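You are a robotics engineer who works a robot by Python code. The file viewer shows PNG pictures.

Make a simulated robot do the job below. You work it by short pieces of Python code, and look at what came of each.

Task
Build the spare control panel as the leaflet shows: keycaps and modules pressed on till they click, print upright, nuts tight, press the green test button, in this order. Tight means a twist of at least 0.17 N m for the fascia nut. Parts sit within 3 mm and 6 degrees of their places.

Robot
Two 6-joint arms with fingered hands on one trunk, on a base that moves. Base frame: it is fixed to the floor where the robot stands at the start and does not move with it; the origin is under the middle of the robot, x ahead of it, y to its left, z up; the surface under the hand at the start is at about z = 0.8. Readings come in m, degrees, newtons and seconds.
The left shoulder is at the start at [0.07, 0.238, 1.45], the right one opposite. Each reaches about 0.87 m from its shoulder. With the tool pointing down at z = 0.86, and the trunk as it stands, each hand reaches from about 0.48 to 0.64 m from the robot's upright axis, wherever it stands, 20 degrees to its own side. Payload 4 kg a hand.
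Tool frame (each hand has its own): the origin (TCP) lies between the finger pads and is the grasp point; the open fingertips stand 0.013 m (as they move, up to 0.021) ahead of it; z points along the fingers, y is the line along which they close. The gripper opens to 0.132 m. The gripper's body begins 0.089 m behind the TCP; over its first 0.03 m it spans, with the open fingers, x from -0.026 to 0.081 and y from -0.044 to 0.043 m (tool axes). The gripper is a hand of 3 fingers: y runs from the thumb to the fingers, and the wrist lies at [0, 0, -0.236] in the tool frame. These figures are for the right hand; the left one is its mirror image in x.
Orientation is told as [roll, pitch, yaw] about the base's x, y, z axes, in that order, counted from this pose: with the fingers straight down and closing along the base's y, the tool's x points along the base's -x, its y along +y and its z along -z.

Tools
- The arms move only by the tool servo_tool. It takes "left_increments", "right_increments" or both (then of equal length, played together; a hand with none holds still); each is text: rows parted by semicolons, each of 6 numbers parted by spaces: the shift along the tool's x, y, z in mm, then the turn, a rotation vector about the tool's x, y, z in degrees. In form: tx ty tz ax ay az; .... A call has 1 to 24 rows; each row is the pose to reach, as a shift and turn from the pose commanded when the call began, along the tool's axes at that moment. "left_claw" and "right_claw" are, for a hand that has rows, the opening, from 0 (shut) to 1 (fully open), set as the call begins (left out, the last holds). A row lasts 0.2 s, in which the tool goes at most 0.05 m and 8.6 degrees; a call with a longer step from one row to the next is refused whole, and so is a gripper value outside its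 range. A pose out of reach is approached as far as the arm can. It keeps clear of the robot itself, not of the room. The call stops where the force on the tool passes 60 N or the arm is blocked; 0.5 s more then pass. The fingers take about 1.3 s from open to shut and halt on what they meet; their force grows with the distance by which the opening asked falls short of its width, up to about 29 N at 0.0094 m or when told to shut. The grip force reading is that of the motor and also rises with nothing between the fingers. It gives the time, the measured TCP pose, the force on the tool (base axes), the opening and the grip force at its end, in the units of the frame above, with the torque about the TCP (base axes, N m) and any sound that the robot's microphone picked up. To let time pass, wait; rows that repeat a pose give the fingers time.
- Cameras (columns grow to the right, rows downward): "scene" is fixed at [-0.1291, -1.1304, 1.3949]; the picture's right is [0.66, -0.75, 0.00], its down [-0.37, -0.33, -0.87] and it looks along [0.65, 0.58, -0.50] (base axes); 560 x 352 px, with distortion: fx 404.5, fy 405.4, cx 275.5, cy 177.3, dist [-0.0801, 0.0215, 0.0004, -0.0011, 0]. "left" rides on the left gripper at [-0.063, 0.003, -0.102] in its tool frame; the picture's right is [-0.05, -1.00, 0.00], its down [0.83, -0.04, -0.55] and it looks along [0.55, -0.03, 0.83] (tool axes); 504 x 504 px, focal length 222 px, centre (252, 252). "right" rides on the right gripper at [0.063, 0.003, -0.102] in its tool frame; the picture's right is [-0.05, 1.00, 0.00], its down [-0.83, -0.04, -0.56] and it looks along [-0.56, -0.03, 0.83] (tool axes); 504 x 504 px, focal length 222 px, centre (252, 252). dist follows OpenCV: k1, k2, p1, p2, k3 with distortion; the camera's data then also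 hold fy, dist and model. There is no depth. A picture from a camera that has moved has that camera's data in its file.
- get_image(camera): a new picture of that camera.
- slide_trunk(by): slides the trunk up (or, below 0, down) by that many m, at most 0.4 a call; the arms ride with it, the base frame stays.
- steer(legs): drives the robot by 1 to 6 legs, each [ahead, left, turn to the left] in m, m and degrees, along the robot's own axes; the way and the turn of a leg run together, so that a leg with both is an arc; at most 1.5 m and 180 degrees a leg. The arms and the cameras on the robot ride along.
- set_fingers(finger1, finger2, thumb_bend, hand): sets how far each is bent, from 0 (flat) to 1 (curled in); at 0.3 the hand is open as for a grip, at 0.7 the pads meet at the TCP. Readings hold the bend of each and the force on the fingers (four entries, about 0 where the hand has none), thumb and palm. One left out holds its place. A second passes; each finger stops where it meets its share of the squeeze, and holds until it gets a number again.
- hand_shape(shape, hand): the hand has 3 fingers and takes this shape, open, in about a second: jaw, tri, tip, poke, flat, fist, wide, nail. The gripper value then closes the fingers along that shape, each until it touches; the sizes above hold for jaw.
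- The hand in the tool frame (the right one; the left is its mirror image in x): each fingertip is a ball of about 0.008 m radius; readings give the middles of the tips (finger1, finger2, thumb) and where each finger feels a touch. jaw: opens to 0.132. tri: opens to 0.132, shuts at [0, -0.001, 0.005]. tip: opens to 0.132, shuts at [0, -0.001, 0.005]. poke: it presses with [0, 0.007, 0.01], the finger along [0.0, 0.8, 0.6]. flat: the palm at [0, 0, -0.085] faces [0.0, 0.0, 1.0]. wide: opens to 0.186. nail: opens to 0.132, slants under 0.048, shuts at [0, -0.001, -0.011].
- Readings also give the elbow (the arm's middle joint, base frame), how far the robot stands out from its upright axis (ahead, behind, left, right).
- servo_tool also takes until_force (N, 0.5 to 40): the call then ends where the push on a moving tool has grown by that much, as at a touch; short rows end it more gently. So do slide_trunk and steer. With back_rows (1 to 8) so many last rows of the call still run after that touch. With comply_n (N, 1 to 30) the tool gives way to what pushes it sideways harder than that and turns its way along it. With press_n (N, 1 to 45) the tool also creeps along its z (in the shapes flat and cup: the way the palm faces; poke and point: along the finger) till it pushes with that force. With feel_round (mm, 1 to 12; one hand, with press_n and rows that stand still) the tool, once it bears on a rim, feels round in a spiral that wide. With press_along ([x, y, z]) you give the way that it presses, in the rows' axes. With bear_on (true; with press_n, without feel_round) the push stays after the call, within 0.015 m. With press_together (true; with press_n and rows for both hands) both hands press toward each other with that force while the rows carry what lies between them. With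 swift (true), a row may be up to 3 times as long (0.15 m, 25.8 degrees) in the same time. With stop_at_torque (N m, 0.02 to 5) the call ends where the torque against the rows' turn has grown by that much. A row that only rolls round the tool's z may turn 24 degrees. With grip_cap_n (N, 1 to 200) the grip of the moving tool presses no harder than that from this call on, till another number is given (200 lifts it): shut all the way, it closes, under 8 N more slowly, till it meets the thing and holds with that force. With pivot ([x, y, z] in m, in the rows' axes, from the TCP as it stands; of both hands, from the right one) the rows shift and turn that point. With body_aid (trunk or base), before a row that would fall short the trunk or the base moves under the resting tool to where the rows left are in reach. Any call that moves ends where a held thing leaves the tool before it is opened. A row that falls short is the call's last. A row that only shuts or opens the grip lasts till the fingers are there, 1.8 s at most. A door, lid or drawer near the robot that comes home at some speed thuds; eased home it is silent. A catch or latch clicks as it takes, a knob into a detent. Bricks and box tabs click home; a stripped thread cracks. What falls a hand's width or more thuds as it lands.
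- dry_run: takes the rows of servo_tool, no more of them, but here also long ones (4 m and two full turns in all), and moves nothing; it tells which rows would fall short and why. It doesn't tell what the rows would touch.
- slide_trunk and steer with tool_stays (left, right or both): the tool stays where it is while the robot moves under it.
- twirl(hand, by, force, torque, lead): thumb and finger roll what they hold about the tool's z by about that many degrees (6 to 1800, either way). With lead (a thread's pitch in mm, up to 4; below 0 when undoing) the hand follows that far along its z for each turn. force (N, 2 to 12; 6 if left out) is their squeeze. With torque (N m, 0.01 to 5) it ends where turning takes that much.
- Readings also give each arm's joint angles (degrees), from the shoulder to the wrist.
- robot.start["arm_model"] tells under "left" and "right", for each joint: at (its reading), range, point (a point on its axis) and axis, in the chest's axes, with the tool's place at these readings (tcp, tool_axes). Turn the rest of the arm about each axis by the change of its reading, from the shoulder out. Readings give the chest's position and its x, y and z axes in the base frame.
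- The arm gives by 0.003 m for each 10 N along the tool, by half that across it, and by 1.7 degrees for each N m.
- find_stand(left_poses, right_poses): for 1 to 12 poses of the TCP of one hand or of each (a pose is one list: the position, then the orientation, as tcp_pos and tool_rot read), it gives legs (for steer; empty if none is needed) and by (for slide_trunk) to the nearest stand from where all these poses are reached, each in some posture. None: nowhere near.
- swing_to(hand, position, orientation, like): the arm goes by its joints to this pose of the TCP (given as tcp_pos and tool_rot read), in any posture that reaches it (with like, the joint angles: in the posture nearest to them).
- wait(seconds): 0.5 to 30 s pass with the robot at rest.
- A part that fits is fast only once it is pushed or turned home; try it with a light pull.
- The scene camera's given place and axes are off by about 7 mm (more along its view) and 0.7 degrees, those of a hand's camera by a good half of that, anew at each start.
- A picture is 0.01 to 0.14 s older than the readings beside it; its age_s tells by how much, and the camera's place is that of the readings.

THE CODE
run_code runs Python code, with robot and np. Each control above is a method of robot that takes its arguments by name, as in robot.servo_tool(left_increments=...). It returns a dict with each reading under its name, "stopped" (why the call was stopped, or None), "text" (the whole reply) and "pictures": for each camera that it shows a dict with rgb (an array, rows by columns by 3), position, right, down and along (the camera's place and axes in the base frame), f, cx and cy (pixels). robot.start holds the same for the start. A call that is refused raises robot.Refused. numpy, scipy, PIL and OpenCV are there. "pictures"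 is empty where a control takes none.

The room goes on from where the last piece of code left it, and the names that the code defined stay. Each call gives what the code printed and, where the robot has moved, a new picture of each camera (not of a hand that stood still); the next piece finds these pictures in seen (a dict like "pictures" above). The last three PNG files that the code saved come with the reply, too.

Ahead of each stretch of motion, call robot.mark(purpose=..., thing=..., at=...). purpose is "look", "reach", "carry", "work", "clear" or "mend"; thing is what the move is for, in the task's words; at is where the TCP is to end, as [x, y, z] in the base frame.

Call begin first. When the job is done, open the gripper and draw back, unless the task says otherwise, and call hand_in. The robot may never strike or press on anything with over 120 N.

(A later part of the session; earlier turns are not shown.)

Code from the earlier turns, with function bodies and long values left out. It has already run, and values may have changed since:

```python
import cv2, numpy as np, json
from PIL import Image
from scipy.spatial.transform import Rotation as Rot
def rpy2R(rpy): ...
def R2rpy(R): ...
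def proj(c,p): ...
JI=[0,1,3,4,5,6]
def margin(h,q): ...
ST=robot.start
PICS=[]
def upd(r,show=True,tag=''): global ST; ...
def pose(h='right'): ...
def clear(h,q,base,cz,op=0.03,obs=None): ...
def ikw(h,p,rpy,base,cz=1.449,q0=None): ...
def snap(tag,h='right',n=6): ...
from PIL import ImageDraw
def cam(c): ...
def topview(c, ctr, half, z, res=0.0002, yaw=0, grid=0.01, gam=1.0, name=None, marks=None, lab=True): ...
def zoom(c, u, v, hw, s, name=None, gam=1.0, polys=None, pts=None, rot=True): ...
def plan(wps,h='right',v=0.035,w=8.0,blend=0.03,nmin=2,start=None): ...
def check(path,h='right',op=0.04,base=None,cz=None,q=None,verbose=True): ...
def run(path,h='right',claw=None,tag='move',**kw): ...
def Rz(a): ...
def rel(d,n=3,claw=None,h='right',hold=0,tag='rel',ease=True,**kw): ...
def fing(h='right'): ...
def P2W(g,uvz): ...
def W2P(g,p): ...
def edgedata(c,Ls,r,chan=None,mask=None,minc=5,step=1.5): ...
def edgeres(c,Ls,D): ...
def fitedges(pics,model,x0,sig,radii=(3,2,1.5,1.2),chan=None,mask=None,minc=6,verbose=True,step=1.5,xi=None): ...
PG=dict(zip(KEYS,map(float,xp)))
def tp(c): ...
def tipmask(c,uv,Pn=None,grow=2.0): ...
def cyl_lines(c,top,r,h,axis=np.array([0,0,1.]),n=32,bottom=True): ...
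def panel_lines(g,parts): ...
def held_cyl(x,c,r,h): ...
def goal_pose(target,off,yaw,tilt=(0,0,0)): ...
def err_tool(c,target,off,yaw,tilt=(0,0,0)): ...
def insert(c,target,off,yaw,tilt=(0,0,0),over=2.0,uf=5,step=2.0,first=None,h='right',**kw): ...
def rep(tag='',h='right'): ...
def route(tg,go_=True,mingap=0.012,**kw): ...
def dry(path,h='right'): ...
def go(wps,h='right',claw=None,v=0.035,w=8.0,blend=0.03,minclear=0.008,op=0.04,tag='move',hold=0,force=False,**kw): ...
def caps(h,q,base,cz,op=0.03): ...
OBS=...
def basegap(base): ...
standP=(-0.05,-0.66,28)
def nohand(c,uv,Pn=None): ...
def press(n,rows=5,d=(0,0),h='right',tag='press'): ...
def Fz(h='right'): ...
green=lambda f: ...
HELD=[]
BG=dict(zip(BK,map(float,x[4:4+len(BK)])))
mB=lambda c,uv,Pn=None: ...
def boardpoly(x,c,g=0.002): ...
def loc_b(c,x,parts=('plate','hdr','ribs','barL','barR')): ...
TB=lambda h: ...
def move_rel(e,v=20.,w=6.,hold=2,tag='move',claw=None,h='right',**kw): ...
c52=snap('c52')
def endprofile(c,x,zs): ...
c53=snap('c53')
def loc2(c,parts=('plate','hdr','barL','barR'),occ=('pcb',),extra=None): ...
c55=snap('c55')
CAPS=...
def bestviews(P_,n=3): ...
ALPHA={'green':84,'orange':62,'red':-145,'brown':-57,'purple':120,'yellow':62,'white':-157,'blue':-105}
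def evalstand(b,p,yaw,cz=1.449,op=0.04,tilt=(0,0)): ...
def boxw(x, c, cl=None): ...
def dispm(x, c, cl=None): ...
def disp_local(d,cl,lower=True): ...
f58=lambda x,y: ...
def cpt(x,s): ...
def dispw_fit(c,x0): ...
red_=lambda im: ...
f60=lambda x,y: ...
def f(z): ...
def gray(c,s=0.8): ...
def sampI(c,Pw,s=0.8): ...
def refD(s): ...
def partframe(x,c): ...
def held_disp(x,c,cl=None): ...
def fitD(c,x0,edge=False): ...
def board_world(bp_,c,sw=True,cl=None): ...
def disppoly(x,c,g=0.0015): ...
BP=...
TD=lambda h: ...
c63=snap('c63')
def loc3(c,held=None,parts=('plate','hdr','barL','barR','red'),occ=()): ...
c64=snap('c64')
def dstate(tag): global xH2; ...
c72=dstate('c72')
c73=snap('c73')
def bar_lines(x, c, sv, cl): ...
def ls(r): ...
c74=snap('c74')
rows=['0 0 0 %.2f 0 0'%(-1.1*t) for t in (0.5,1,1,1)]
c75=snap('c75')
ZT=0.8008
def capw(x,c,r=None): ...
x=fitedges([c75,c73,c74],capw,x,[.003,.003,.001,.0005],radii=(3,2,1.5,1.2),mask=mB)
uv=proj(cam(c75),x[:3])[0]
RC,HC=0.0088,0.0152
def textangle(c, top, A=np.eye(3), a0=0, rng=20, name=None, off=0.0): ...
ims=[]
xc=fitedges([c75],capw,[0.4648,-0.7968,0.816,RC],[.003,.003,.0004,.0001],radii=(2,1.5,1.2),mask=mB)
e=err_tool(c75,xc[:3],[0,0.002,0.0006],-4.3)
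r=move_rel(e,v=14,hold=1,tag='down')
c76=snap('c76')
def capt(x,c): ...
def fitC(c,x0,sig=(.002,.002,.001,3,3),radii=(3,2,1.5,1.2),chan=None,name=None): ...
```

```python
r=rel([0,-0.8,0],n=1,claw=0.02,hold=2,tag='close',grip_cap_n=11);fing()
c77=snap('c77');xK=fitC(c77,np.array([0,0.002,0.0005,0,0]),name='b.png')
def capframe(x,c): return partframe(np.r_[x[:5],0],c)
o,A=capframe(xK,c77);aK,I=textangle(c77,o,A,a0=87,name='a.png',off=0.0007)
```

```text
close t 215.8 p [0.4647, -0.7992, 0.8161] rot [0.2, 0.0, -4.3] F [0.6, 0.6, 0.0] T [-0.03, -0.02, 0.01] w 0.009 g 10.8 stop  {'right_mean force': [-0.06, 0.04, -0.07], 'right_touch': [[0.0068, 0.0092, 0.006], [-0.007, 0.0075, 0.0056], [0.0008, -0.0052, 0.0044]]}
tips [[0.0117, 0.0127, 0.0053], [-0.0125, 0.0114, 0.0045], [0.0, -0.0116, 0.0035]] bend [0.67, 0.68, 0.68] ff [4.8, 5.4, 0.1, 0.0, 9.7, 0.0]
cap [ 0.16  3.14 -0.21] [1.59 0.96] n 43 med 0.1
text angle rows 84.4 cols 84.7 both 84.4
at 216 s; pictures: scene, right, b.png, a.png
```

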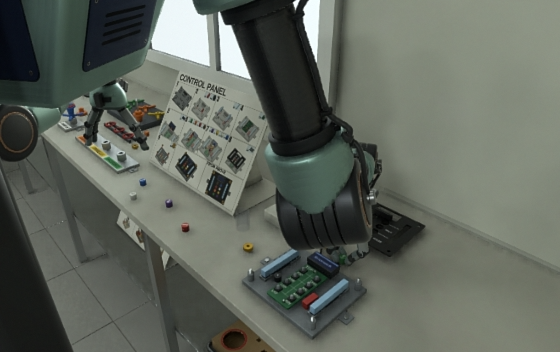

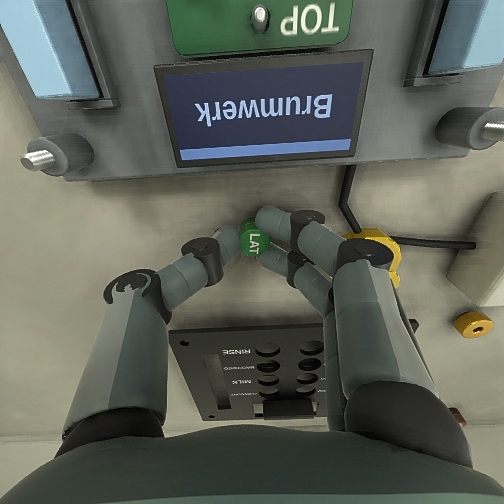

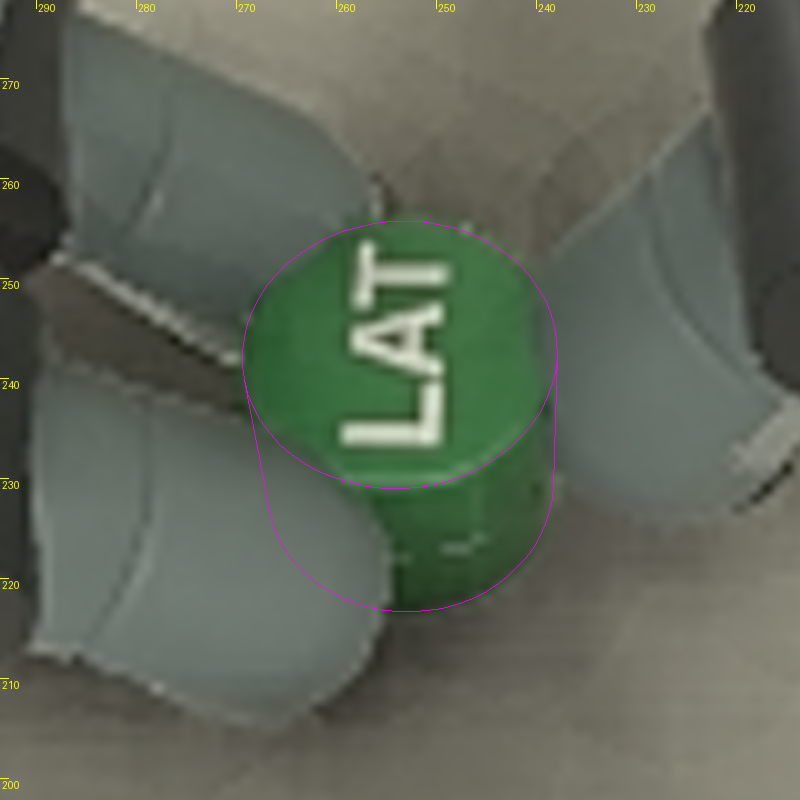

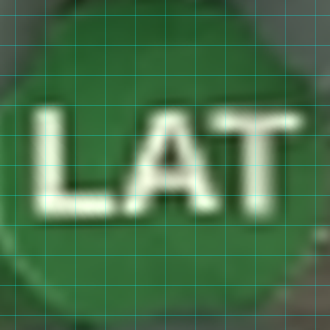

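```python
def stemW(i,side,h,bp_=None):
    bp_=BP if bp_ is None else bp_;l=Rz(bp_[3])@np.array([BG['s0']+i*BG['sp'],side*BG['sv'],0]);return P2W(PG,[bp_[0]+l[0],bp_[1]+l[1],h])[0]
def stem_lines(x,c,ids):
    Ls=[]
    for i,s in ids:
        b=stemW(i,s,0.0148)+Rz(PG['yaw'])@[x[3],x[4],0];top=b.copy();top[2]=PG['zp']+x[0]
        o=cam(c)['position'];d=(b-o)[:2];d/=np.linalg.norm(d);sd=np.array([-d[1],d[0],0]);d3=np.r_[d,0];t=np.linspace(-1.2,1.2,12)[:,None]
        Ls+=[top+x[2]*(np.sin(t)*sd+np.cos(t)*d3)]+[np.array([b+q*x[1]*sd,top-[0,0,0.003]+q*x[1]*sd]) for q in (-1,1)]+[b+x[1]*(np.sin(t)*sd-np.cos(t)*d3)]
    return Ls
ids=[(i,s) for i in range(4) for s in (1,-1)]
xs=fitedges([c52,c53,c55,c63,c64,c74],lambda x,c:stem_lines(x,c,ids),[0.0235,0.0035,0.0027,0,0],[.002,.0005,.0005,.0003,.0003],radii=(2.5,2,1.5,1.2),mask=mB)
I1=zoom(c52,250,275,(50,55),9,polys=stem_lines(xs,c52,ids),gam=0.6);I2=zoom(c74,195,110,(60,55),9,polys=stem_lines(xs,c74,ids),gam=0.6)
Image.fromarray(np.hstack([np.array(I1),np.array(I2)])).save('a.png')
```

```text
fit [ 0.0214  0.0034  0.0032 -0.0001  0.    ] sd [0.0001 0.     0.     0.     0.    ] n 920 med 0.3 inl 0.8
at 216 s; pictures: a.png
```

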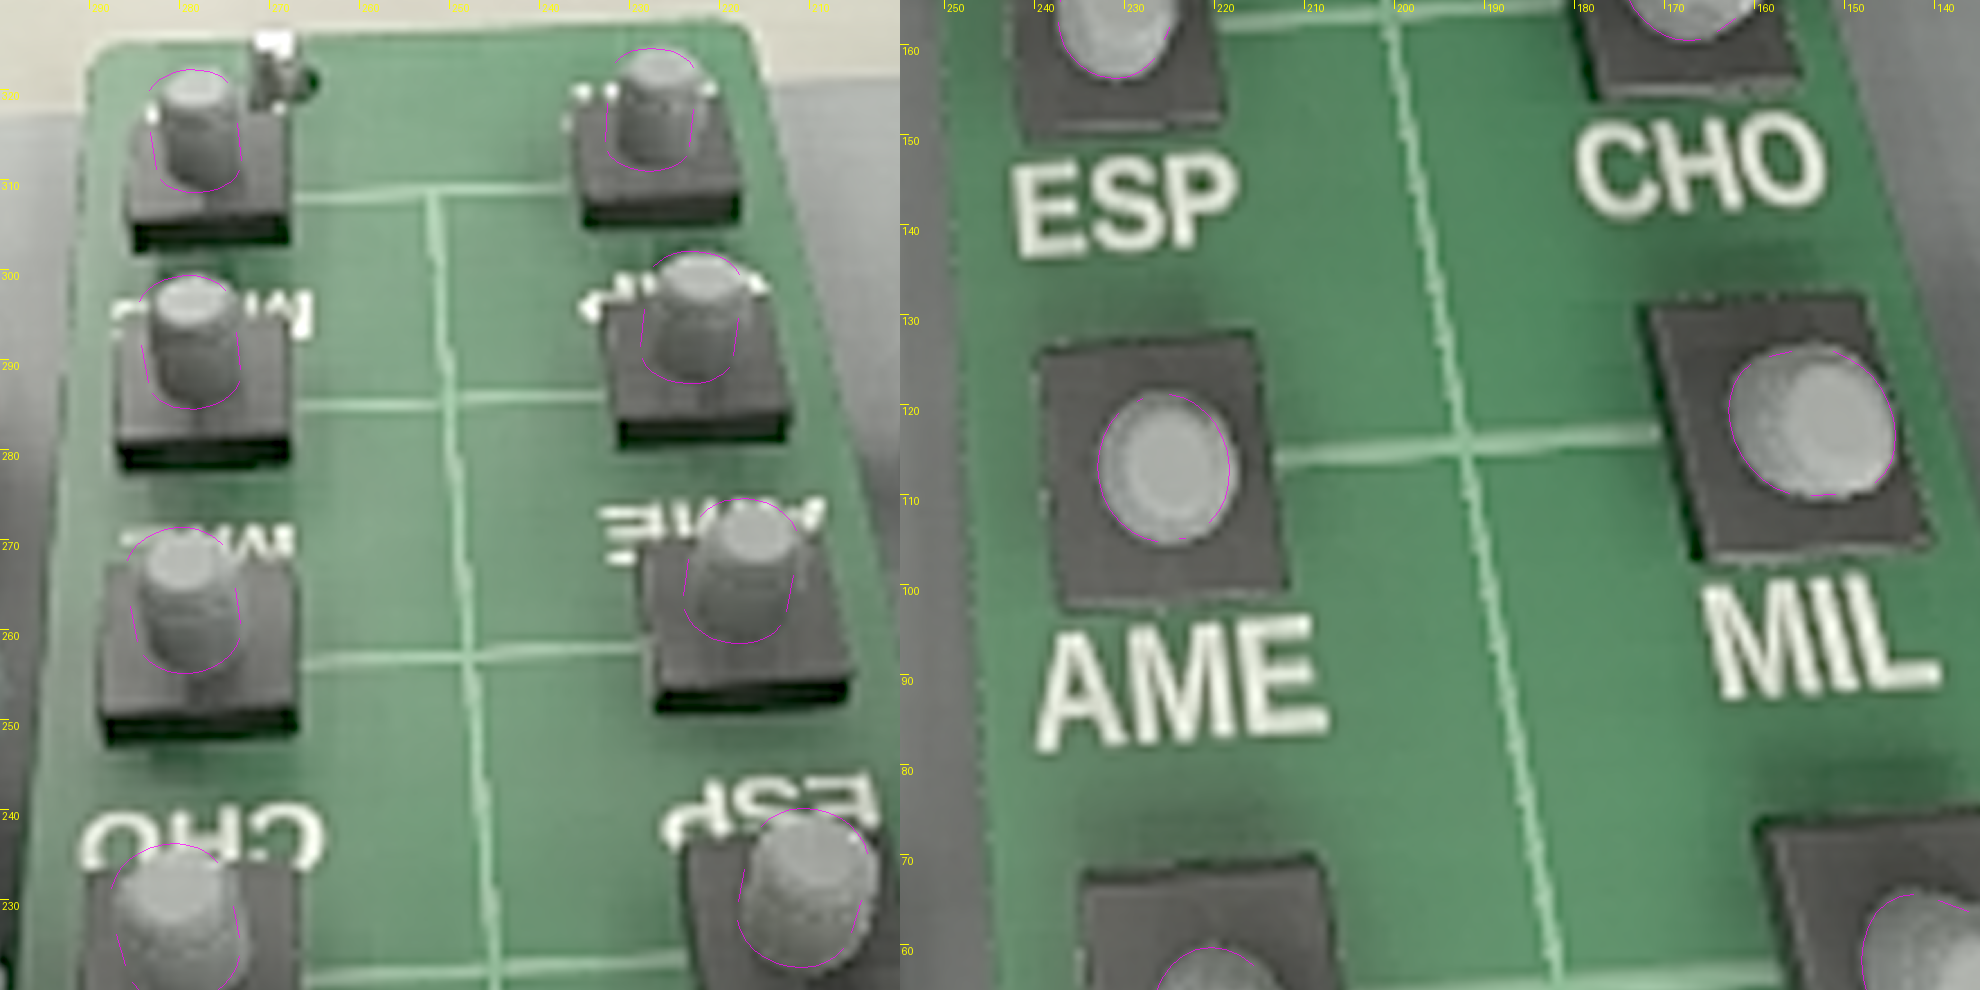

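```python
HELD[:]=[(np.array([0,0.003,0.005]),np.array([0,0.003,0.007]),0.009)]
SLOT={'green':(0,1),'orange':(1,1),'red':(2,1),'brown':(3,1),'purple':(0,-1),'yellow':(1,-1),'white':(2,-1),'blue':(3,-1)}
def capgoal(n,h,xK,aK,bp_=None):
    # tool pose that puts the cap's foot at height h over its stem
    off=xK[:3]+Rot.from_rotvec([xK[3],xK[4],0],degrees=True).as_matrix()@[0,0,HC]
    return stemW(*SLOT[n],h,bp_),off,PG['yaw']+BP[3]-aK,(xK[3],xK[4],0)
def wp(goal):
    pt,Rt=goal_pose(*goal);r_=np.array(R2rpy(Rt));r_[2]+=360*np.round((goal[2]-r_[2])/360);return np.r_[pt,r_]
W=wp(capgoal('green',0.0265,xK*[1,1,1,0.7,0.7],aK));print(W.round(4))
robot.mark(purpose='carry',thing='green keycap',at=[float(W[0]),float(W[1]),0.843])
p0,_=pose()
r=go([[p0[0],p0[1],0.862,0,0,-8],[W[0]+0.012,W[1]-0.003,0.872,*W[3:5],W[5]+5],W],op=0.012,hold=2,tag='carry',blend=0.018);fing()
c78=snap('c78');xK2=fitC(c78,xK,radii=(2,1.5,1.2),sig=(.0007,.0007,.0005,1.5,1.5),name='b.png')
def cappoly(x,c): return np.vstack([proj(cam(c),l) for l in held_cyl(x,c,RC+0.0012,HC+0.001)])
PLACED=[]
def capbox(n):
    q=W2P(PG,stemW(*SLOT[n],0))[0];return (q[0]-0.0088,q[0]+0.0088,q[1]-0.0088,q[1]+0.0088,0.0148,0.031)
def loc4(c,held=None,verbose=True):
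    loc3(c,held,occ=['disp']+[capbox(n) for n in PLACED])
    cl=Rz(PG['yaw']).T@(cam(c)['position']-P2W(PG,BP[:3])[0])
    b=fitedges([c],lambda x,cc:board_world(x,cc,cl=cl),BP,[.0007,.0007,.0003,0.3],radii=(1.5,1.2,1.2),mask=nohand,chan=green,verbose=False)
    if verbose: print('board',((b-BP)[:3]*1000).round(2),(b-BP)[3].round(2))
    return b
b_=loc4(c78,cappoly(xK2,c78))
print('err',err_tool(c78,*capgoal('green',0.0265,xK2,aK,b_)).round(2))
zoom(c78,250,190,(150,130),3.3,polys=panel_lines(PG,c78['parts'])+board_world(b_,c78),name='a.png',gam=0.8)
```

```text
[  0.2904  -0.7586   0.8543   1.1122  -0.6728 -88.554 ]
rows 13 ik err 0.0 [] joint margin 24 clear (0.182, 'cam', 12) q end [-28.   1. 112.   0. -83.  27.]
carry t 218.9 p [0.2894, -0.7581, 0.8553] rot [0.9, -1.1, -88.6] F [0.1, 0.8, -0.9] T [-0.02, 0.0, 0.0] w 0.0081 g 10.8 stop  {'right_mean force': [0.22, 0.16, -0.51], 'right_touch': [[0.0066, 0.01, 0.0047], [-0.007, 0.0077, 0.0051], [-0.0006, -0.0054, 0.0047]]}
tips [[0.0115, 0.0128, 0.0045], [-0.0125, 0.0114, 0.0045], [0.0, -0.0116, 0.0035]] bend [0.68, 0.68, 0.68] ff [5.4, 5.8, 0.0, 0.0, 9.8, 0.1]
cap [ 0.08  3.48 -0.62] [4.03 2.68] n 41 med 0.2
loc dp [-0.44  0.17  0.3 ] [-0.05 -0.02 -0.02] n 409 med 0.25
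board [-0.17 -0.03 -0.24] -0.29
err [-0.51  1.05  1.93 -3.11 -1.53 -0.04]
at 219 s; pictures: scene, right, b.png, a.png
```

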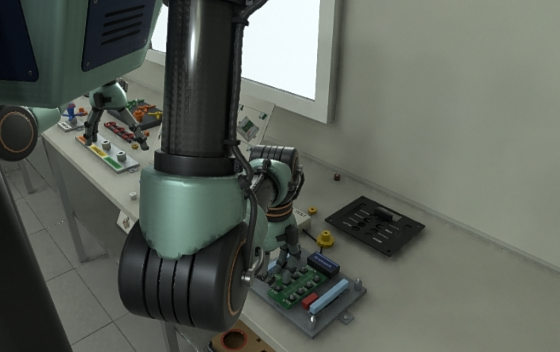

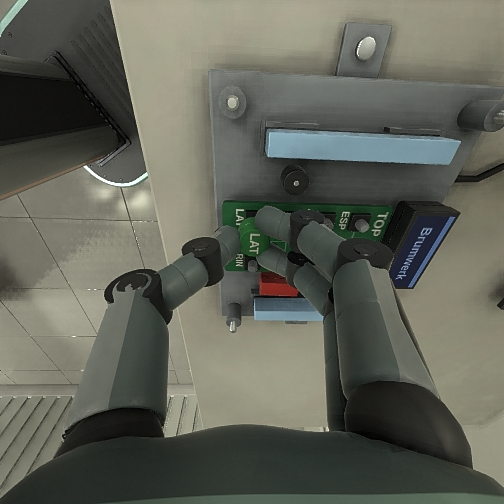

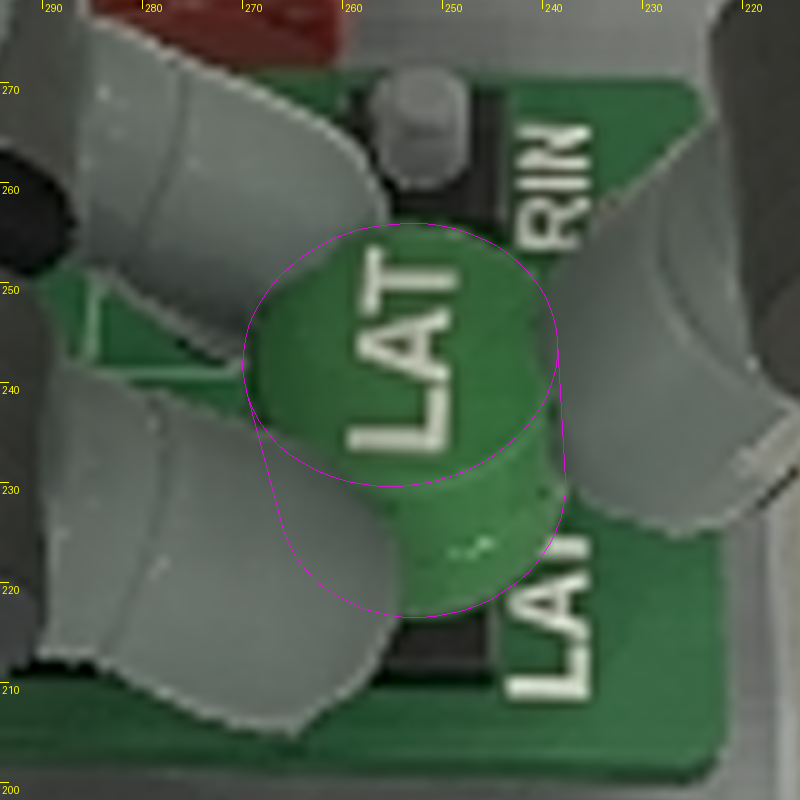

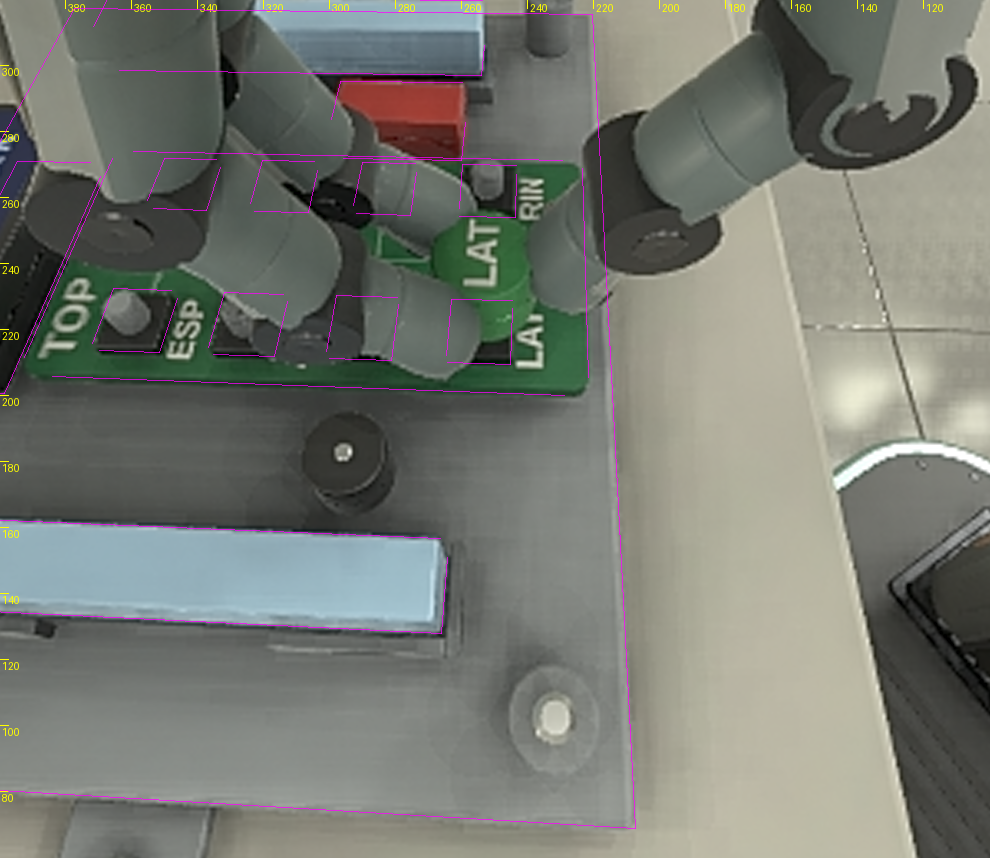

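```python
xK=(xK+xK2)/2
def capins(c,n,xK,aK,b_,uf=3.5,over=1.0,first=10.5,step=1.7):
    t,off,yaw,tilt=capgoal(n,0.0148,xK,aK,b_);return insert(c,t,off,yaw,tilt,over=over,uf=uf,step=step,first=first)
def capstate(tag,n,x0,name='b.png',sig=(.0007,.0007,.0007,1.5,1.5)):
    c=snap(tag);x=fitC(c,x0,radii=(2,1.5,1.2),sig=sig,name=name);b=loc4(c,cappoly(x,c))
    o,A=capframe(x,c);s=stemW(*SLOT[n],0,b);Rp=Rz(PG['yaw'])
    print('top-stem',((o-s)@Rp*1000).round(2),'foot-stem',((o-A[:,2]*HC-s)@Rp*1000).round(2),'tilt',np.degrees(A[:,2]@Rp)[:2].round(1),'tool axes',((o-A[:,2]*HC-s)@tp(c)[1]*1000)[:2].round(2));return c,x,b
r=capins(c78,'green',xK,aK,b_)
c79,xK2,b_=capstate('c79','green',xK)
```

```text
height 13.2 first row [-0.51  1.18  2.85 -1.89 -0.67 -0.05]
insert t 221.3 p [0.2899, -0.759, 0.8432] rot [2.9, -1.6, -88.5] F [0.0, -0.6, 1.2] T [0.01, 0.05, 0.02] w 0.0082 g 10.9 stop stopped in row 8 (right hand): the force on the tool changed by as much as  {'right_touch': [[0.0072, 0.009, 0.0047], [-0.0075, 0.0073, 0.0056], [-0.0001, -0.0062, 0.0039]]}
tips [[0.0115, 0.0128, 0.0045], [-0.0125, 0.0114, 0.0045], [0.0, -0.0116, 0.0035]] bend [0.68, 0.68, 0.68] ff [5.9, 5.9, 0.0, 0.1, 10.4, 0.0]
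cap [ 0.18  2.82 -0.63] [2.12 1.39] n 40 med 0.14
loc dp [ 1.31  0.58 -0.08] [ 0.04 -0.06 -0.13] n 454 med 0.26
board [ 0.47  0.2  -0.44] -0.86
top-stem [-0.32 -0.44 31.04] foot-stem [-0.09 -0.46 15.84] tilt [-0.9  0.1] tool axes [-0.88  0.68]
at 221 s; pictures: scene, right, b.png
```

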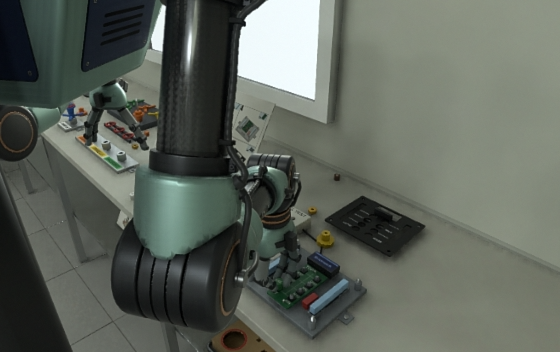

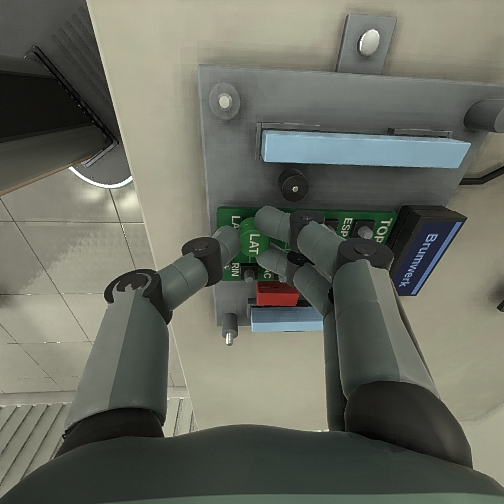

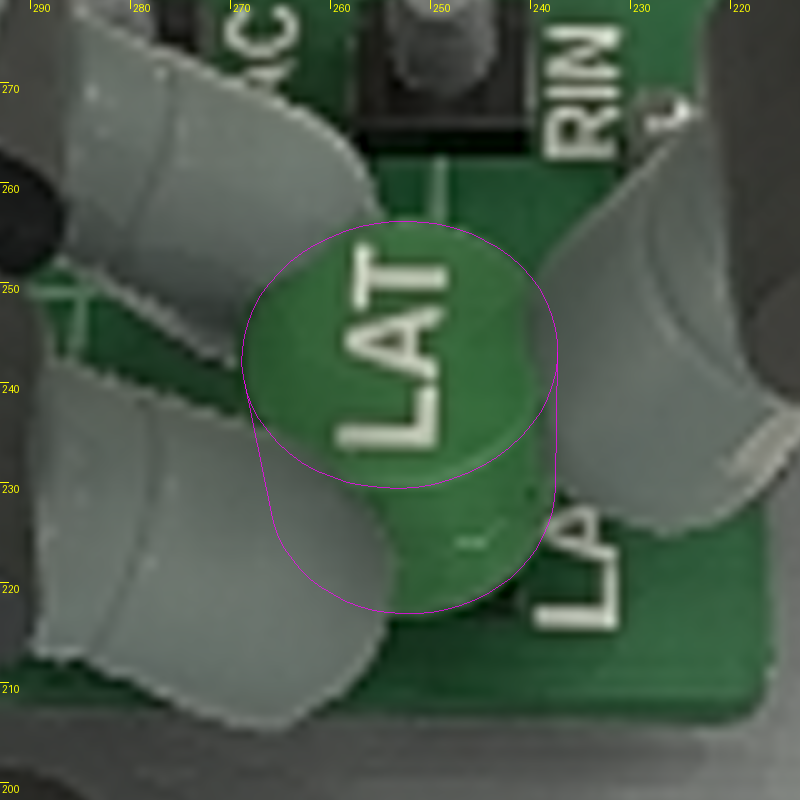

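```python
def printang(c,x,name='a.png'):
    o,A=capframe(x,c);a,_=textangle(c,o,Rz(PG['yaw']+BP[3]),a0=0,rng=15,name=name,off=0.0007);return a
a=printang(c79,xK2)
if abs(a)<3:
    robot.mark(purpose='work',thing='green keycap',at=[0.290,-0.759,0.842])
    r=press(10,rows=4);fing()
    c80,xK2,b_=capstate('c80','green',xK2);printang(c80,xK2)
```

```text
text angle rows -0.9 cols -0.2 both -0.8
press t 222.5 p [0.2902, -0.7585, 0.8411] rot [3.0, -1.6, -88.6] F [-2.2, 0.0, 8.2] T [-0.02, 0.02, -0.05] w 0.0086 g 11.5 stop  {'right_mean force': [-1.18, -0.39, 7.36], 'right_touch': [[0.0077, 0.0092, 0.0048], [-0.0072, 0.0084, 0.0043], [-0.0004, -0.0065, 0.0036]], 'heard': 'snap'}
tips [[0.0123, 0.0126, 0.0043], [-0.0128, 0.0111, 0.0043], [0.0, -0.0116, 0.0035]] bend [0.68, 0.68, 0.68] ff [6.5, 6.8, 0.0, 0.1, 12.7, 0.0]
cap [-0.1   2.72 -1.12] [2.47 1.44] n 47 med 0.1
loc dp [ 0.88  0.4  -0.15] [ 0.04 -0.08 -0.04] n 452 med 0.23
board [ 0.63  0.18 -0.27] -1.09
top-stem [-0.81 -0.54 29.36] foot-stem [-0.64 -0.56 14.16] tilt [-0.6  0.1] tool axes [-0.88  0.07]
text angle rows -1.3 cols 0.3 both -1.3
at 223 s; pictures: scene, b.png, a.png
```

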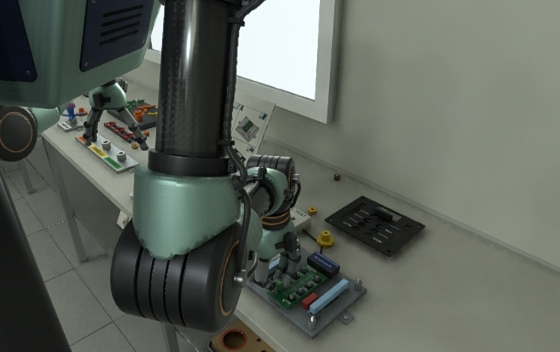

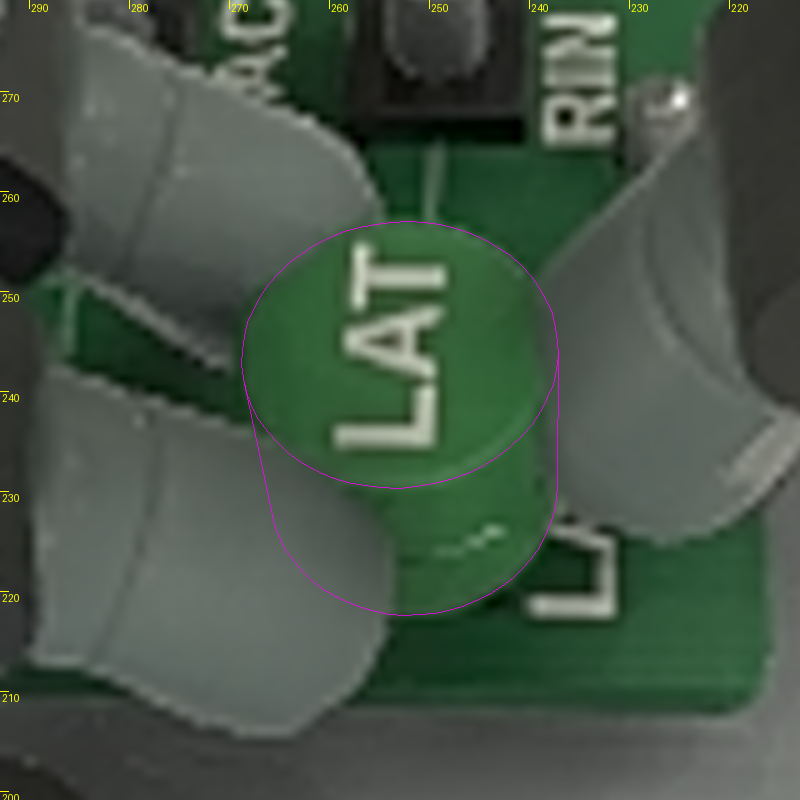

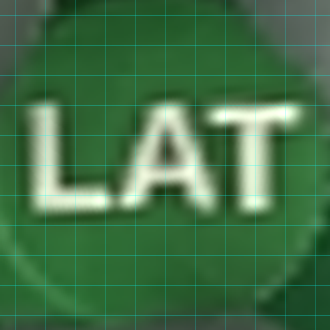

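```python
def caprelease(n,claw=0.135):
    p0,_=pose();robot.mark(purpose='clear',thing=n+' keycap',at=[float(p0[0]),float(p0[1]),float(p0[2]+0.03)])
    r=rel([0,0,-max(Fz()*0.42,0)],n=1,claw=claw,hold=1,tag='release');fing();HELD[:]=[];PLACED.append(n);return r
r=caprelease('green')
def search(p,yaws,xs,ys,hds,czs=(1.449,),op=0.03,top=12,ref=standP,mingap=0.018,minm=15,minc=0.02):
    out=[];qL=np.array(ST['left_joint angles'])
    for x in xs:
      for y in ys:
        for hd in hds:
            b=np.array([x,y,hd],float);g=basegap(b)
            if g<mingap: continue
            for cz in czs:
              for yw in yaws:
                q,e=ikw('right',np.array(p),[0,0,yw],b,cz)
                if e>1 or margin('right',q)<minm or q[3]<35: continue
                c=clear('right',q,b,cz,op);cl=clear('left',qL,b,cz,0.13)
                if c[0]<minc or cl[0]<0.03: continue
                cost=np.hypot(x-ref[0],y-ref[1])+abs(hd-ref[2])*0.004+abs(cz-1.449)*2
                out.append((round(float(cost),3),(x,y,hd),cz,yw,round(margin('right',q)),(float(c[0]),c[1]),round(float(g),3),q[JI].round().astype(int).tolist()))
    out.sort(key=lambda t:t[0])
    for o in out[:top]: print(o)
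    return out
_=search([0.556,0.110,0.817],(42,-98),(-0.07,-0.04,-0.01,0.02),(-0.2,-0.15,-0.1,-0.05,0.0),(35,42,50,58,66))
```

```text
release t 223.4 p [0.2902, -0.7589, 0.8413] rot [2.8, -1.6, -88.6] F [-0.4, -0.1, -0.7] T [0.03, 0.0, 0.02] w 0.0174 g 0.1 stop  
tips [[0.0115, 0.0154, 0.0038], [-0.0126, 0.0149, 0.0046], [-0.0003, -0.0156, 0.0042]] bend [0.66, 0.66, 0.65] ff [0.0, 0.1, 0.0, 0.1, 0.0, 0.0]
(0.614, (-0.01, -0.2, 66), 1.449, 42, 38, (0.047, 'palm'), 0.057, [27, 15, 41, 15, -70, -78])
(0.617, (0.02, -0.2, 66), 1.449, 42, 36, (0.047, 'palm'), 0.027, [22, 13, 50, 13, -73, -75])
(0.632, (-0.01, -0.15, 58), 1.449, 42, 34, (0.047, 'palm'), 0.042, [26, 11, 45, 10, -72, -82])
(0.649, (-0.01, -0.1, 50), 1.449, 42, 29, (0.047, 'palm'), 0.032, [26, 6, 46, 6, -73, -87])
(0.662, (-0.07, -0.15, 66), 1.449, 42, 33, (0.047, 'palm'), 0.12, [28, 23, 35, 22, -67, -86])
(0.662, (-0.04, -0.15, 66), 1.449, 42, 44, (0.047, 'palm'), 0.09, [21, 21, 47, 21, -71, -81])
(0.664, (-0.01, -0.15, 66), 1.449, 42, 41, (0.047, 'palm'), 0.06, [16, 19, 56, 19, -74, -77])
(0.667, (-0.01, -0.05, 42), 1.449, 42, 25, (0.047, 'palm'), 0.028, [26, 2, 47, 2, -73, -92])
(0.667, (0.02, -0.15, 66), 1.449, 42, 39, (0.047, 'palm'), 0.03, [12, 17, 63, 17, -76, -74])
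(0.68, (-0.07, -0.1, 58), 1.449, 42, 36, (0.047, 'palm'), 0.105, [28, 18, 38, 17, -68, -89])
(0.68, (-0.04, -0.1, 58), 1.449, 42, 40, (0.047, 'palm'), 0.075, [22, 17, 49, 16, -73, -85])
(0.681, (-0.01, -0.1, 58), 1.449, 42, 38, (0.047, 'palm'), 0.045, [16, 15, 58, 15, -75, -82])
at 223 s; pictures: scene, right
```

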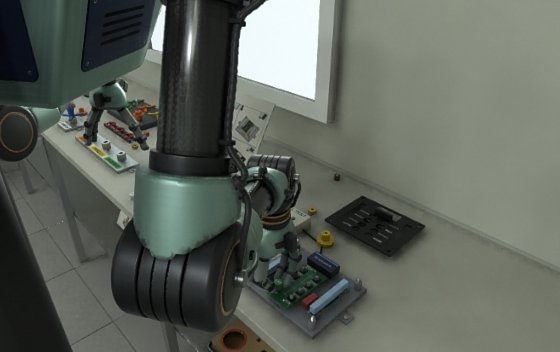

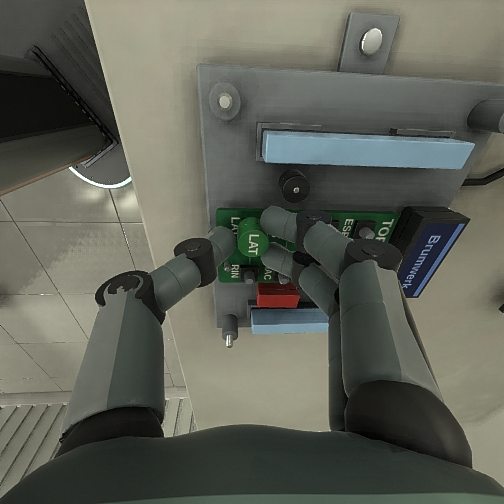

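```python
_=search([0.556,0.110,0.817],(-98,),(-0.07,-0.04,-0.01),(-0.2,-0.15,-0.1,-0.05),(42,50,58,66),minc=0.0)
c46=[c for c in PICS if c['tag']=='c46'][0];cS=[c for c in PICS if c['tag']=='standC'][0]
I1=topview(cS,[0.54,0.12],(0.13,0.13),0.812,res=0.0004,grid=0.02);I2=topview(c46,[0.54,0.12],(0.13,0.13),0.812,res=0.0004,grid=0.02)
Image.fromarray(np.hstack([np.array(I1),np.array(I2)])).save('a.png')
for c in (cS,c46): x=fitedges([c],capw,[0.557,0.109,0.816,RC],[.004,.004,.0003,.0001],radii=(6,5,4,3,2,1.5,1.2),mask=mB)
```

```text
(0.614, (-0.01, -0.2, 66), 1.449, -98, 38, (0.005, 'cam'), 0.057, [27, 15, 41, 15, -70, 62])
(0.632, (-0.01, -0.15, 58), 1.449, -98, 34, (0.005, 'cam'), 0.042, [26, 11, 45, 10, -72, 58])
(0.649, (-0.01, -0.1, 50), 1.449, -98, 29, (0.005, 'cam'), 0.032, [26, 6, 46, 6, -73, 53])
(0.662, (-0.07, -0.15, 66), 1.449, -98, 33, (0.005, 'cam'), 0.12, [28, 23, 35, 22, -67, 54])
(0.662, (-0.04, -0.15, 66), 1.449, -98, 44, (0.005, 'cam'), 0.09, [21, 21, 47, 21, -71, 59])
(0.664, (-0.01, -0.15, 66), 1.449, -98, 41, (0.005, 'cam'), 0.06, [16, 19, 56, 19, -74, 63])
(0.667, (-0.01, -0.05, 42), 1.449, -98, 25, (0.005, 'cam'), 0.028, [26, 2, 47, 2, -73, 48])
(0.68, (-0.07, -0.1, 58), 1.449, -98, 36, (0.005, 'cam'), 0.105, [28, 18, 38, 17, -68, 51])
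(0.68, (-0.04, -0.1, 58), 1.449, -98, 40, (0.005, 'cam'), 0.075, [22, 17, 49, 16, -73, 55])
(0.681, (-0.01, -0.1, 58), 1.449, -98, 38, (0.005, 'cam'), 0.045, [16, 15, 58, 15, -75, 58])
(0.698, (-0.07, -0.05, 50), 1.449, -98, 36, (0.005, 'cam'), 0.096, [30, 14, 38, 13, -69, 46])
(0.698, (-0.04, -0.05, 50), 1.449, -98, 35, (0.005, 'cam'), 0.066, [23, 12, 50, 12, -73, 50])
fit [0.5548 0.1116 0.816  0.0088] sd [0.0001 0.0001 0.0002 0.    ] n 53 med 0.07 inl 1.0
fit [0.5545 0.1126 0.8161 0.0088] sd [0.0001 0.0001 0.0002 0.    ] n 62 med 0.08 inl 1.0
at 223 s; pictures: a.png
```

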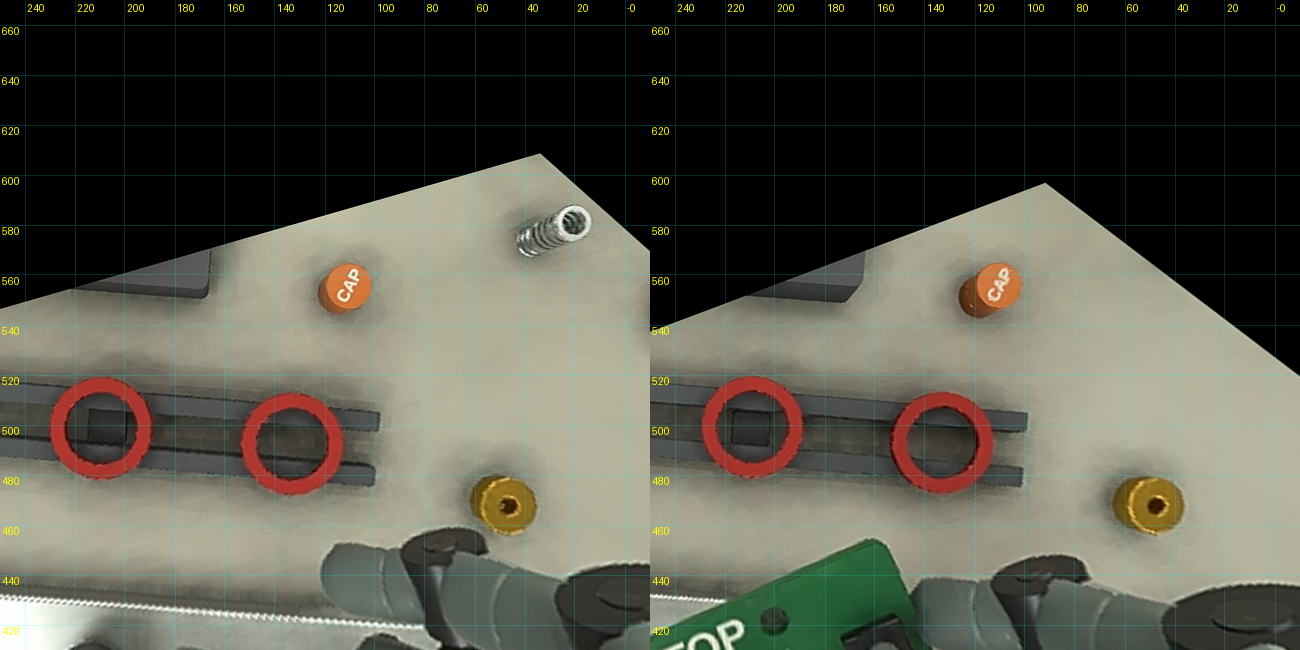

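```python
CAPS['orange']=(0.5547,0.112)
b=np.array([-0.015,-0.11,54.]);q,e=ikw('right',np.array([0.5547,0.112,0.817]),[0,0,-98],b,1.449);cs=caps('right',q,b,1.449,0.03);a_,b__,r_=cs['cam'];print(a_,b__,r_)
d=np.linalg.norm(OBS-(a_+b__)/2,axis=1);print(OBS[np.argsort(d)[:5]])
m=(OBS[:,1]>0.12)&(OBS[:,1]<0.4)&(OBS[:,0]>0.5)&(OBS[:,0]<0.7);print(OBS[m].min(0),OBS[m].max(0))
sc=[c for c in PICS if c['tag'].startswith('scene')][-1] if False else None
cands=[c for c in PICS if c['tag'] in('near_bar2','near_bar2b','over_bar2','standB','c44','over_pcb')]
ims=[]
for c in cands:
    uv=proj(cam(c),np.array([0.58,0.22,0.84]))[0];print(c['tag'],uv,cam(c)['position'])
    ims.append(np.array(zoom(c,np.clip(uv[0],110,394),np.clip(uv[1],110,394),110,2.4,pts=[[0.566,0.19,0.817],[0.566,0.19,0.9]])))
Image.fromarray(np.vstack([np.hstack(ims[:3]),np.hstack(ims[3:6])])).save('a.png')
```

```text
[0.5589 0.1417 0.932 ] [0.5644 0.1813 0.929 ] 0.02
[[0.5875 0.1884 0.92  ]
 [0.5765 0.2015 0.92  ]
 [0.6043 0.1854 0.92  ]
 [0.5875 0.1884 0.896 ]
 [0.5765 0.2015 0.896 ]]
[0.5765 0.1854 0.8   ] [0.6291 0.3939 0.92  ]
standB [356.5037 325.1007] [0.3779 0.0444 1.023 ]
near_bar2 [512.8751  85.4519] [0.4926 0.0795 1.0118]
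near_bar2b [ -2293.0119 -11722.3981] [0.6631 0.0241 0.9846]
over_bar2 [ 454.7177 1305.3593] [ 0.6717 -0.0669  0.9563]
over_pcb [ 54.0356 379.4723] [ 0.7879 -0.0125  0.9578]
c44 [ 56.4915 386.5034] [ 0.7873 -0.0143  0.9541]
at 223 s; pictures: a.png
```

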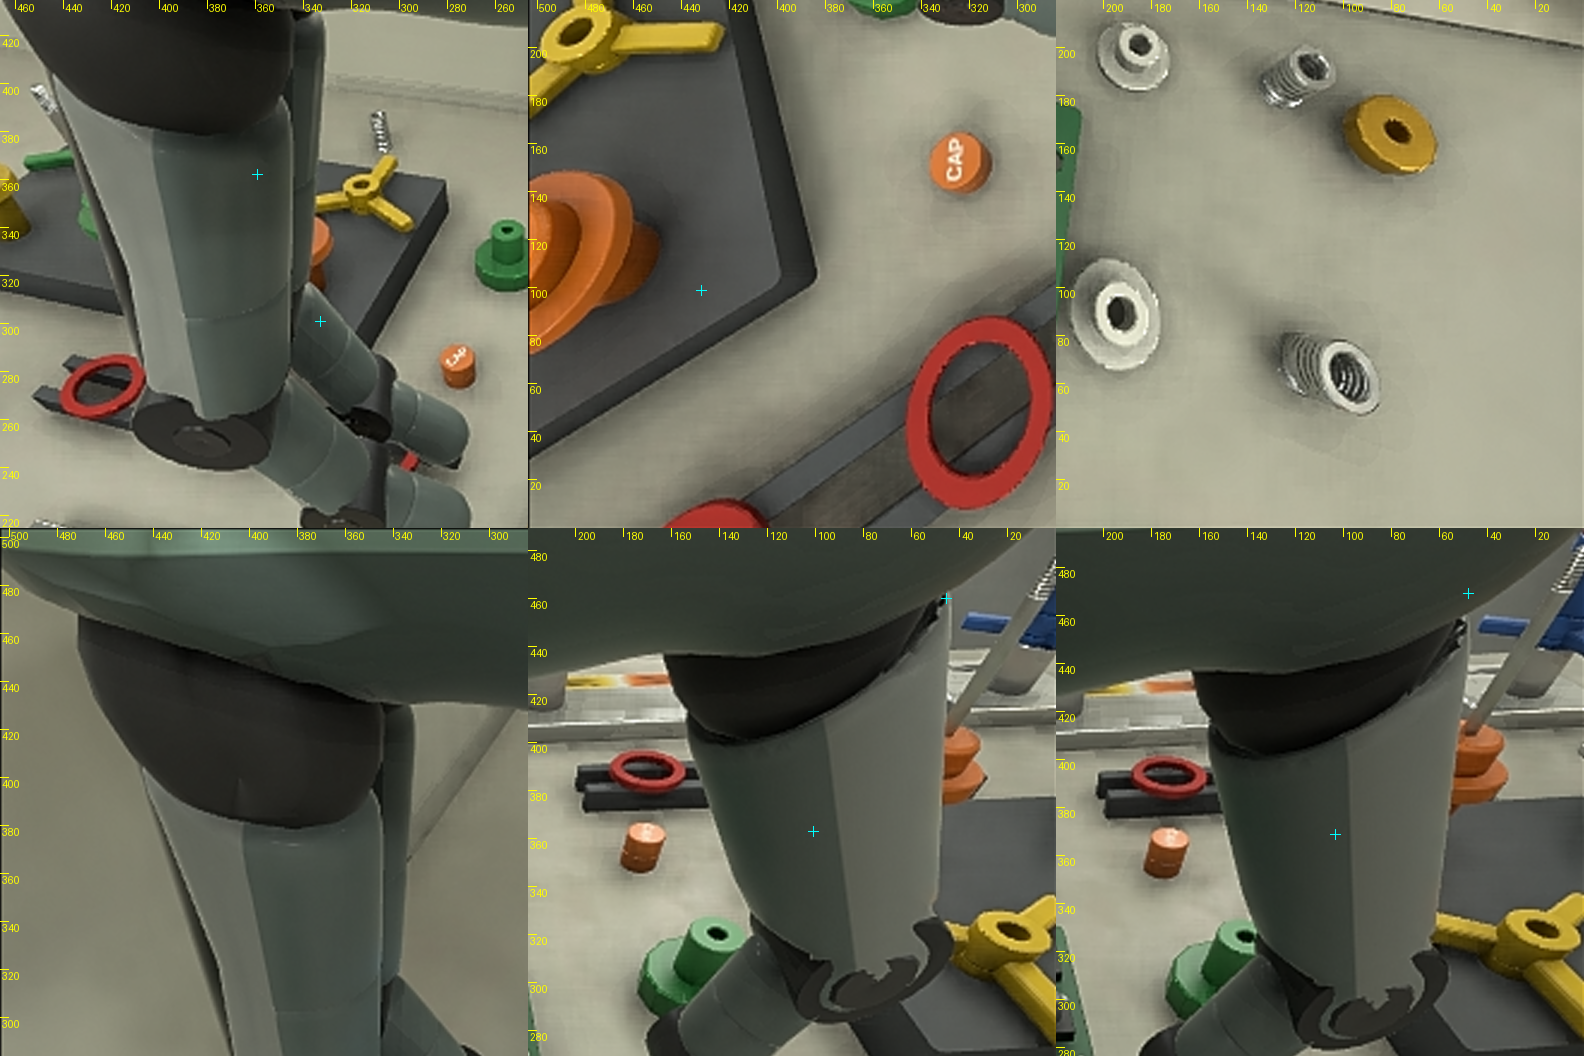

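```python
standO=(-0.02,-0.11,54)
p0,_=pose()
robot.mark(purpose='reach',thing='orange keycap',at=[0.5547,0.112,0.8175])
def liftoff(wps,up=22,**kw):
    # straight up along the tool first, then on through the waypoints, in one flow
    p0,R0=pose();r0=np.array(ST['right_tool_rot'],float);r0[2]+=360*np.round((wps[0][5]-r0[2])/360)
    first=np.array([np.r_[p0+[0,0,up*t/1000],r0] for t in (0.3,0.7,1.0)])
    path=np.vstack([first,plan(wps,'right',kw.pop('v',0.035),8.0,kw.pop('blend',0.015),start=first[-1])]);op=kw.pop('op',0.03);hold=kw.pop('hold',0)
    e,c,_=check(path,'right',op)
    if e>8 or c<kw.pop('minclear',0.008) or not dry(path,'right'): raise RuntimeError('path check failed')
    if hold: path=np.vstack([path]+[path[-1:]]*hold)
    return run(path,'right',kw.pop('claw',None),kw.pop('tag','lift'),**kw)
r=liftoff([[p0[0]+0.015,p0[1]+0.01,0.905,0,0,-105]])
c81=snap('c81');loc4(c81)
x=fitedges([c81],lambda x,c:cyl_lines(c,x[:3],RC,HC),stemW(0,1,0.03),[.001]*3,radii=(2,1.5,1.2),mask=mB);print((W2P(PG,x)*1000).round(2),(W2P(PG,stemW(0,1,0))*1000).round(2))
route([standO],go_=False);route([(-0.065,-0.25,36),standO],go_=False)
```

```text
rows 6 ik err 0.0 [] joint margin 21 clear (0.179, 'cam', 0) q end [-25.   3. 120.   2. -94.  44.]
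lift t 224.9 p [0.3054, -0.7487, 0.9051] rot [0.2, -0.3, -105.1] F [-0.5, -0.6, 0.3] T [0.01, 0.02, 0.0] w 0.018 g 0.0 stop  
loc dp [-0.    0.27  1.1 ] [-0.18  0.12  0.08] n 458 med 0.25
board [0.21 0.29 0.33] -0.45
fit [ 0.2936 -0.7578  0.8434] sd [0.0001 0.0003 0.0007] n 52 med 0.18 inl 0.92
[[-53.28  18.47  30.59]] [[-53.25  17.84   0.  ]]
legs [[0.3885, 0.3982, 26.0]] gap -0.015 (np.float64(0.038), 'f') (np.float64(0.19), 't') hand ends [ 0.3395 -0.0326]
legs [[0.2065, 0.3556, 8.0], [0.1314, 0.0675, 18.0]] gap 0.026 (np.float64(0.06), 'f') (np.float64(0.19), 't') hand ends [ 0.3395 -0.0326]
at 225 s; pictures: scene, right
```

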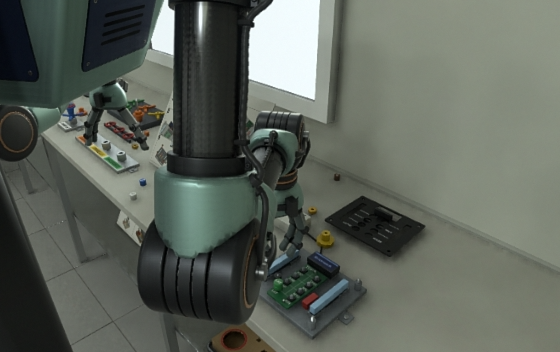

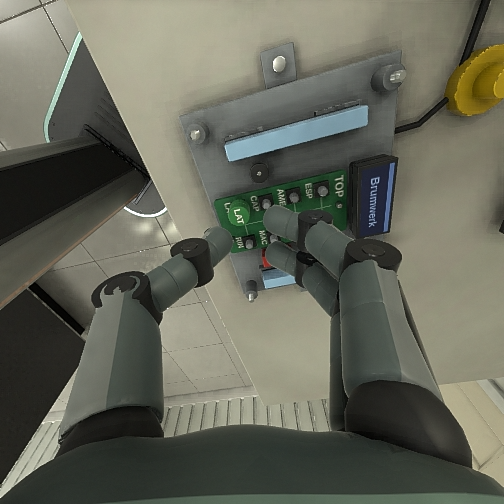

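```python
r=route([(-0.065,-0.25,36),standO])
def caphover(n,yaw,via=None,z=0.846,claw=0.22,minclear=0.008,tilt=(0,0),**kw):
    xy=np.array(CAPS[n]);Rt=rpy2R([tilt[0],tilt[1],yaw]);P_=np.r_[xy,0.816]-Rt@[0,0.0025,z-0.816]
    r=go((via or [])+[[*P_,tilt[0],tilt[1],yaw]],claw=claw,op=0.03,hold=1,tag='hover',minclear=minclear,**kw);return r
def capmeasure(n,tag,name='a.png'):
    c=snap(tag);x=fitedges([c],capw,[*CAPS[n],0.816,RC],[.003,.003,.0005,.0001],radii=(5,4,3,2,1.5,1.2),mask=lambda cc,uv,Pn=None:tipmask(cc,uv,Pn,1.5))
    a,I=textangle(c,x[:3],a0=ALPHA[n],off=0.0007);uv=proj(cam(c),x[:3])[0];Z=zoom(c,uv[0],uv[1]-4,33,5,polys=capw(x,c))
    Image.fromarray(np.hstack([np.array(Z),np.array(I)])).save(name);ALPHA[n]=a;CAPS[n]=tuple(x[:2]);return c,x,a
r=caphover('orange',-99,via=[[0.50,0.08,0.895,0,0,-95]],blend=0.03)
c82,xc,al=capmeasure('orange','c82')
```

```text
legs [[0.2065, 0.3556, 8.0], [0.1314, 0.0675, 18.0]] gap 0.026 (np.float64(0.06), 'f') (np.float64(0.19), 't') hand ends [ 0.3395 -0.0326]
drive t 229.1 p [0.3419, -0.0361, 0.9057] rot [0.1, -0.2, -79.3] F [-0.6, -0.3, -0.5] T [0.0, 0.04, -0.02] w 0.0182 g 0.1 stop  
base [-0.0167, -0.1093, 53.9] [-0.0163, -0.1064, 1.4504] [-26.6, 2.1, 0.0, 120.8, 1.6, -94.2, 44.1]
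rows 9 ik err 0.0 [] joint margin 19 clear (0.025, 'cam', 8) q end [ 22.  10.  57.  10. -80.  57.]
hover t 231.4 p [0.5523, 0.111, 0.8457] rot [0.1, 0.1, -99.0] F [0.4, 0.2, 0.3] T [0.0, -0.02, -0.02] w 0.0285 g 0.1 stop  
fit [0.5552 0.1119 0.816  0.0088] sd [0.0001 0.0001 0.0003 0.0001] n 54 med 0.07 inl 1.0
text angle rows 61.3 cols 75.6 both 61.5
at 231 s; pictures: scene, right, left, a.png
```

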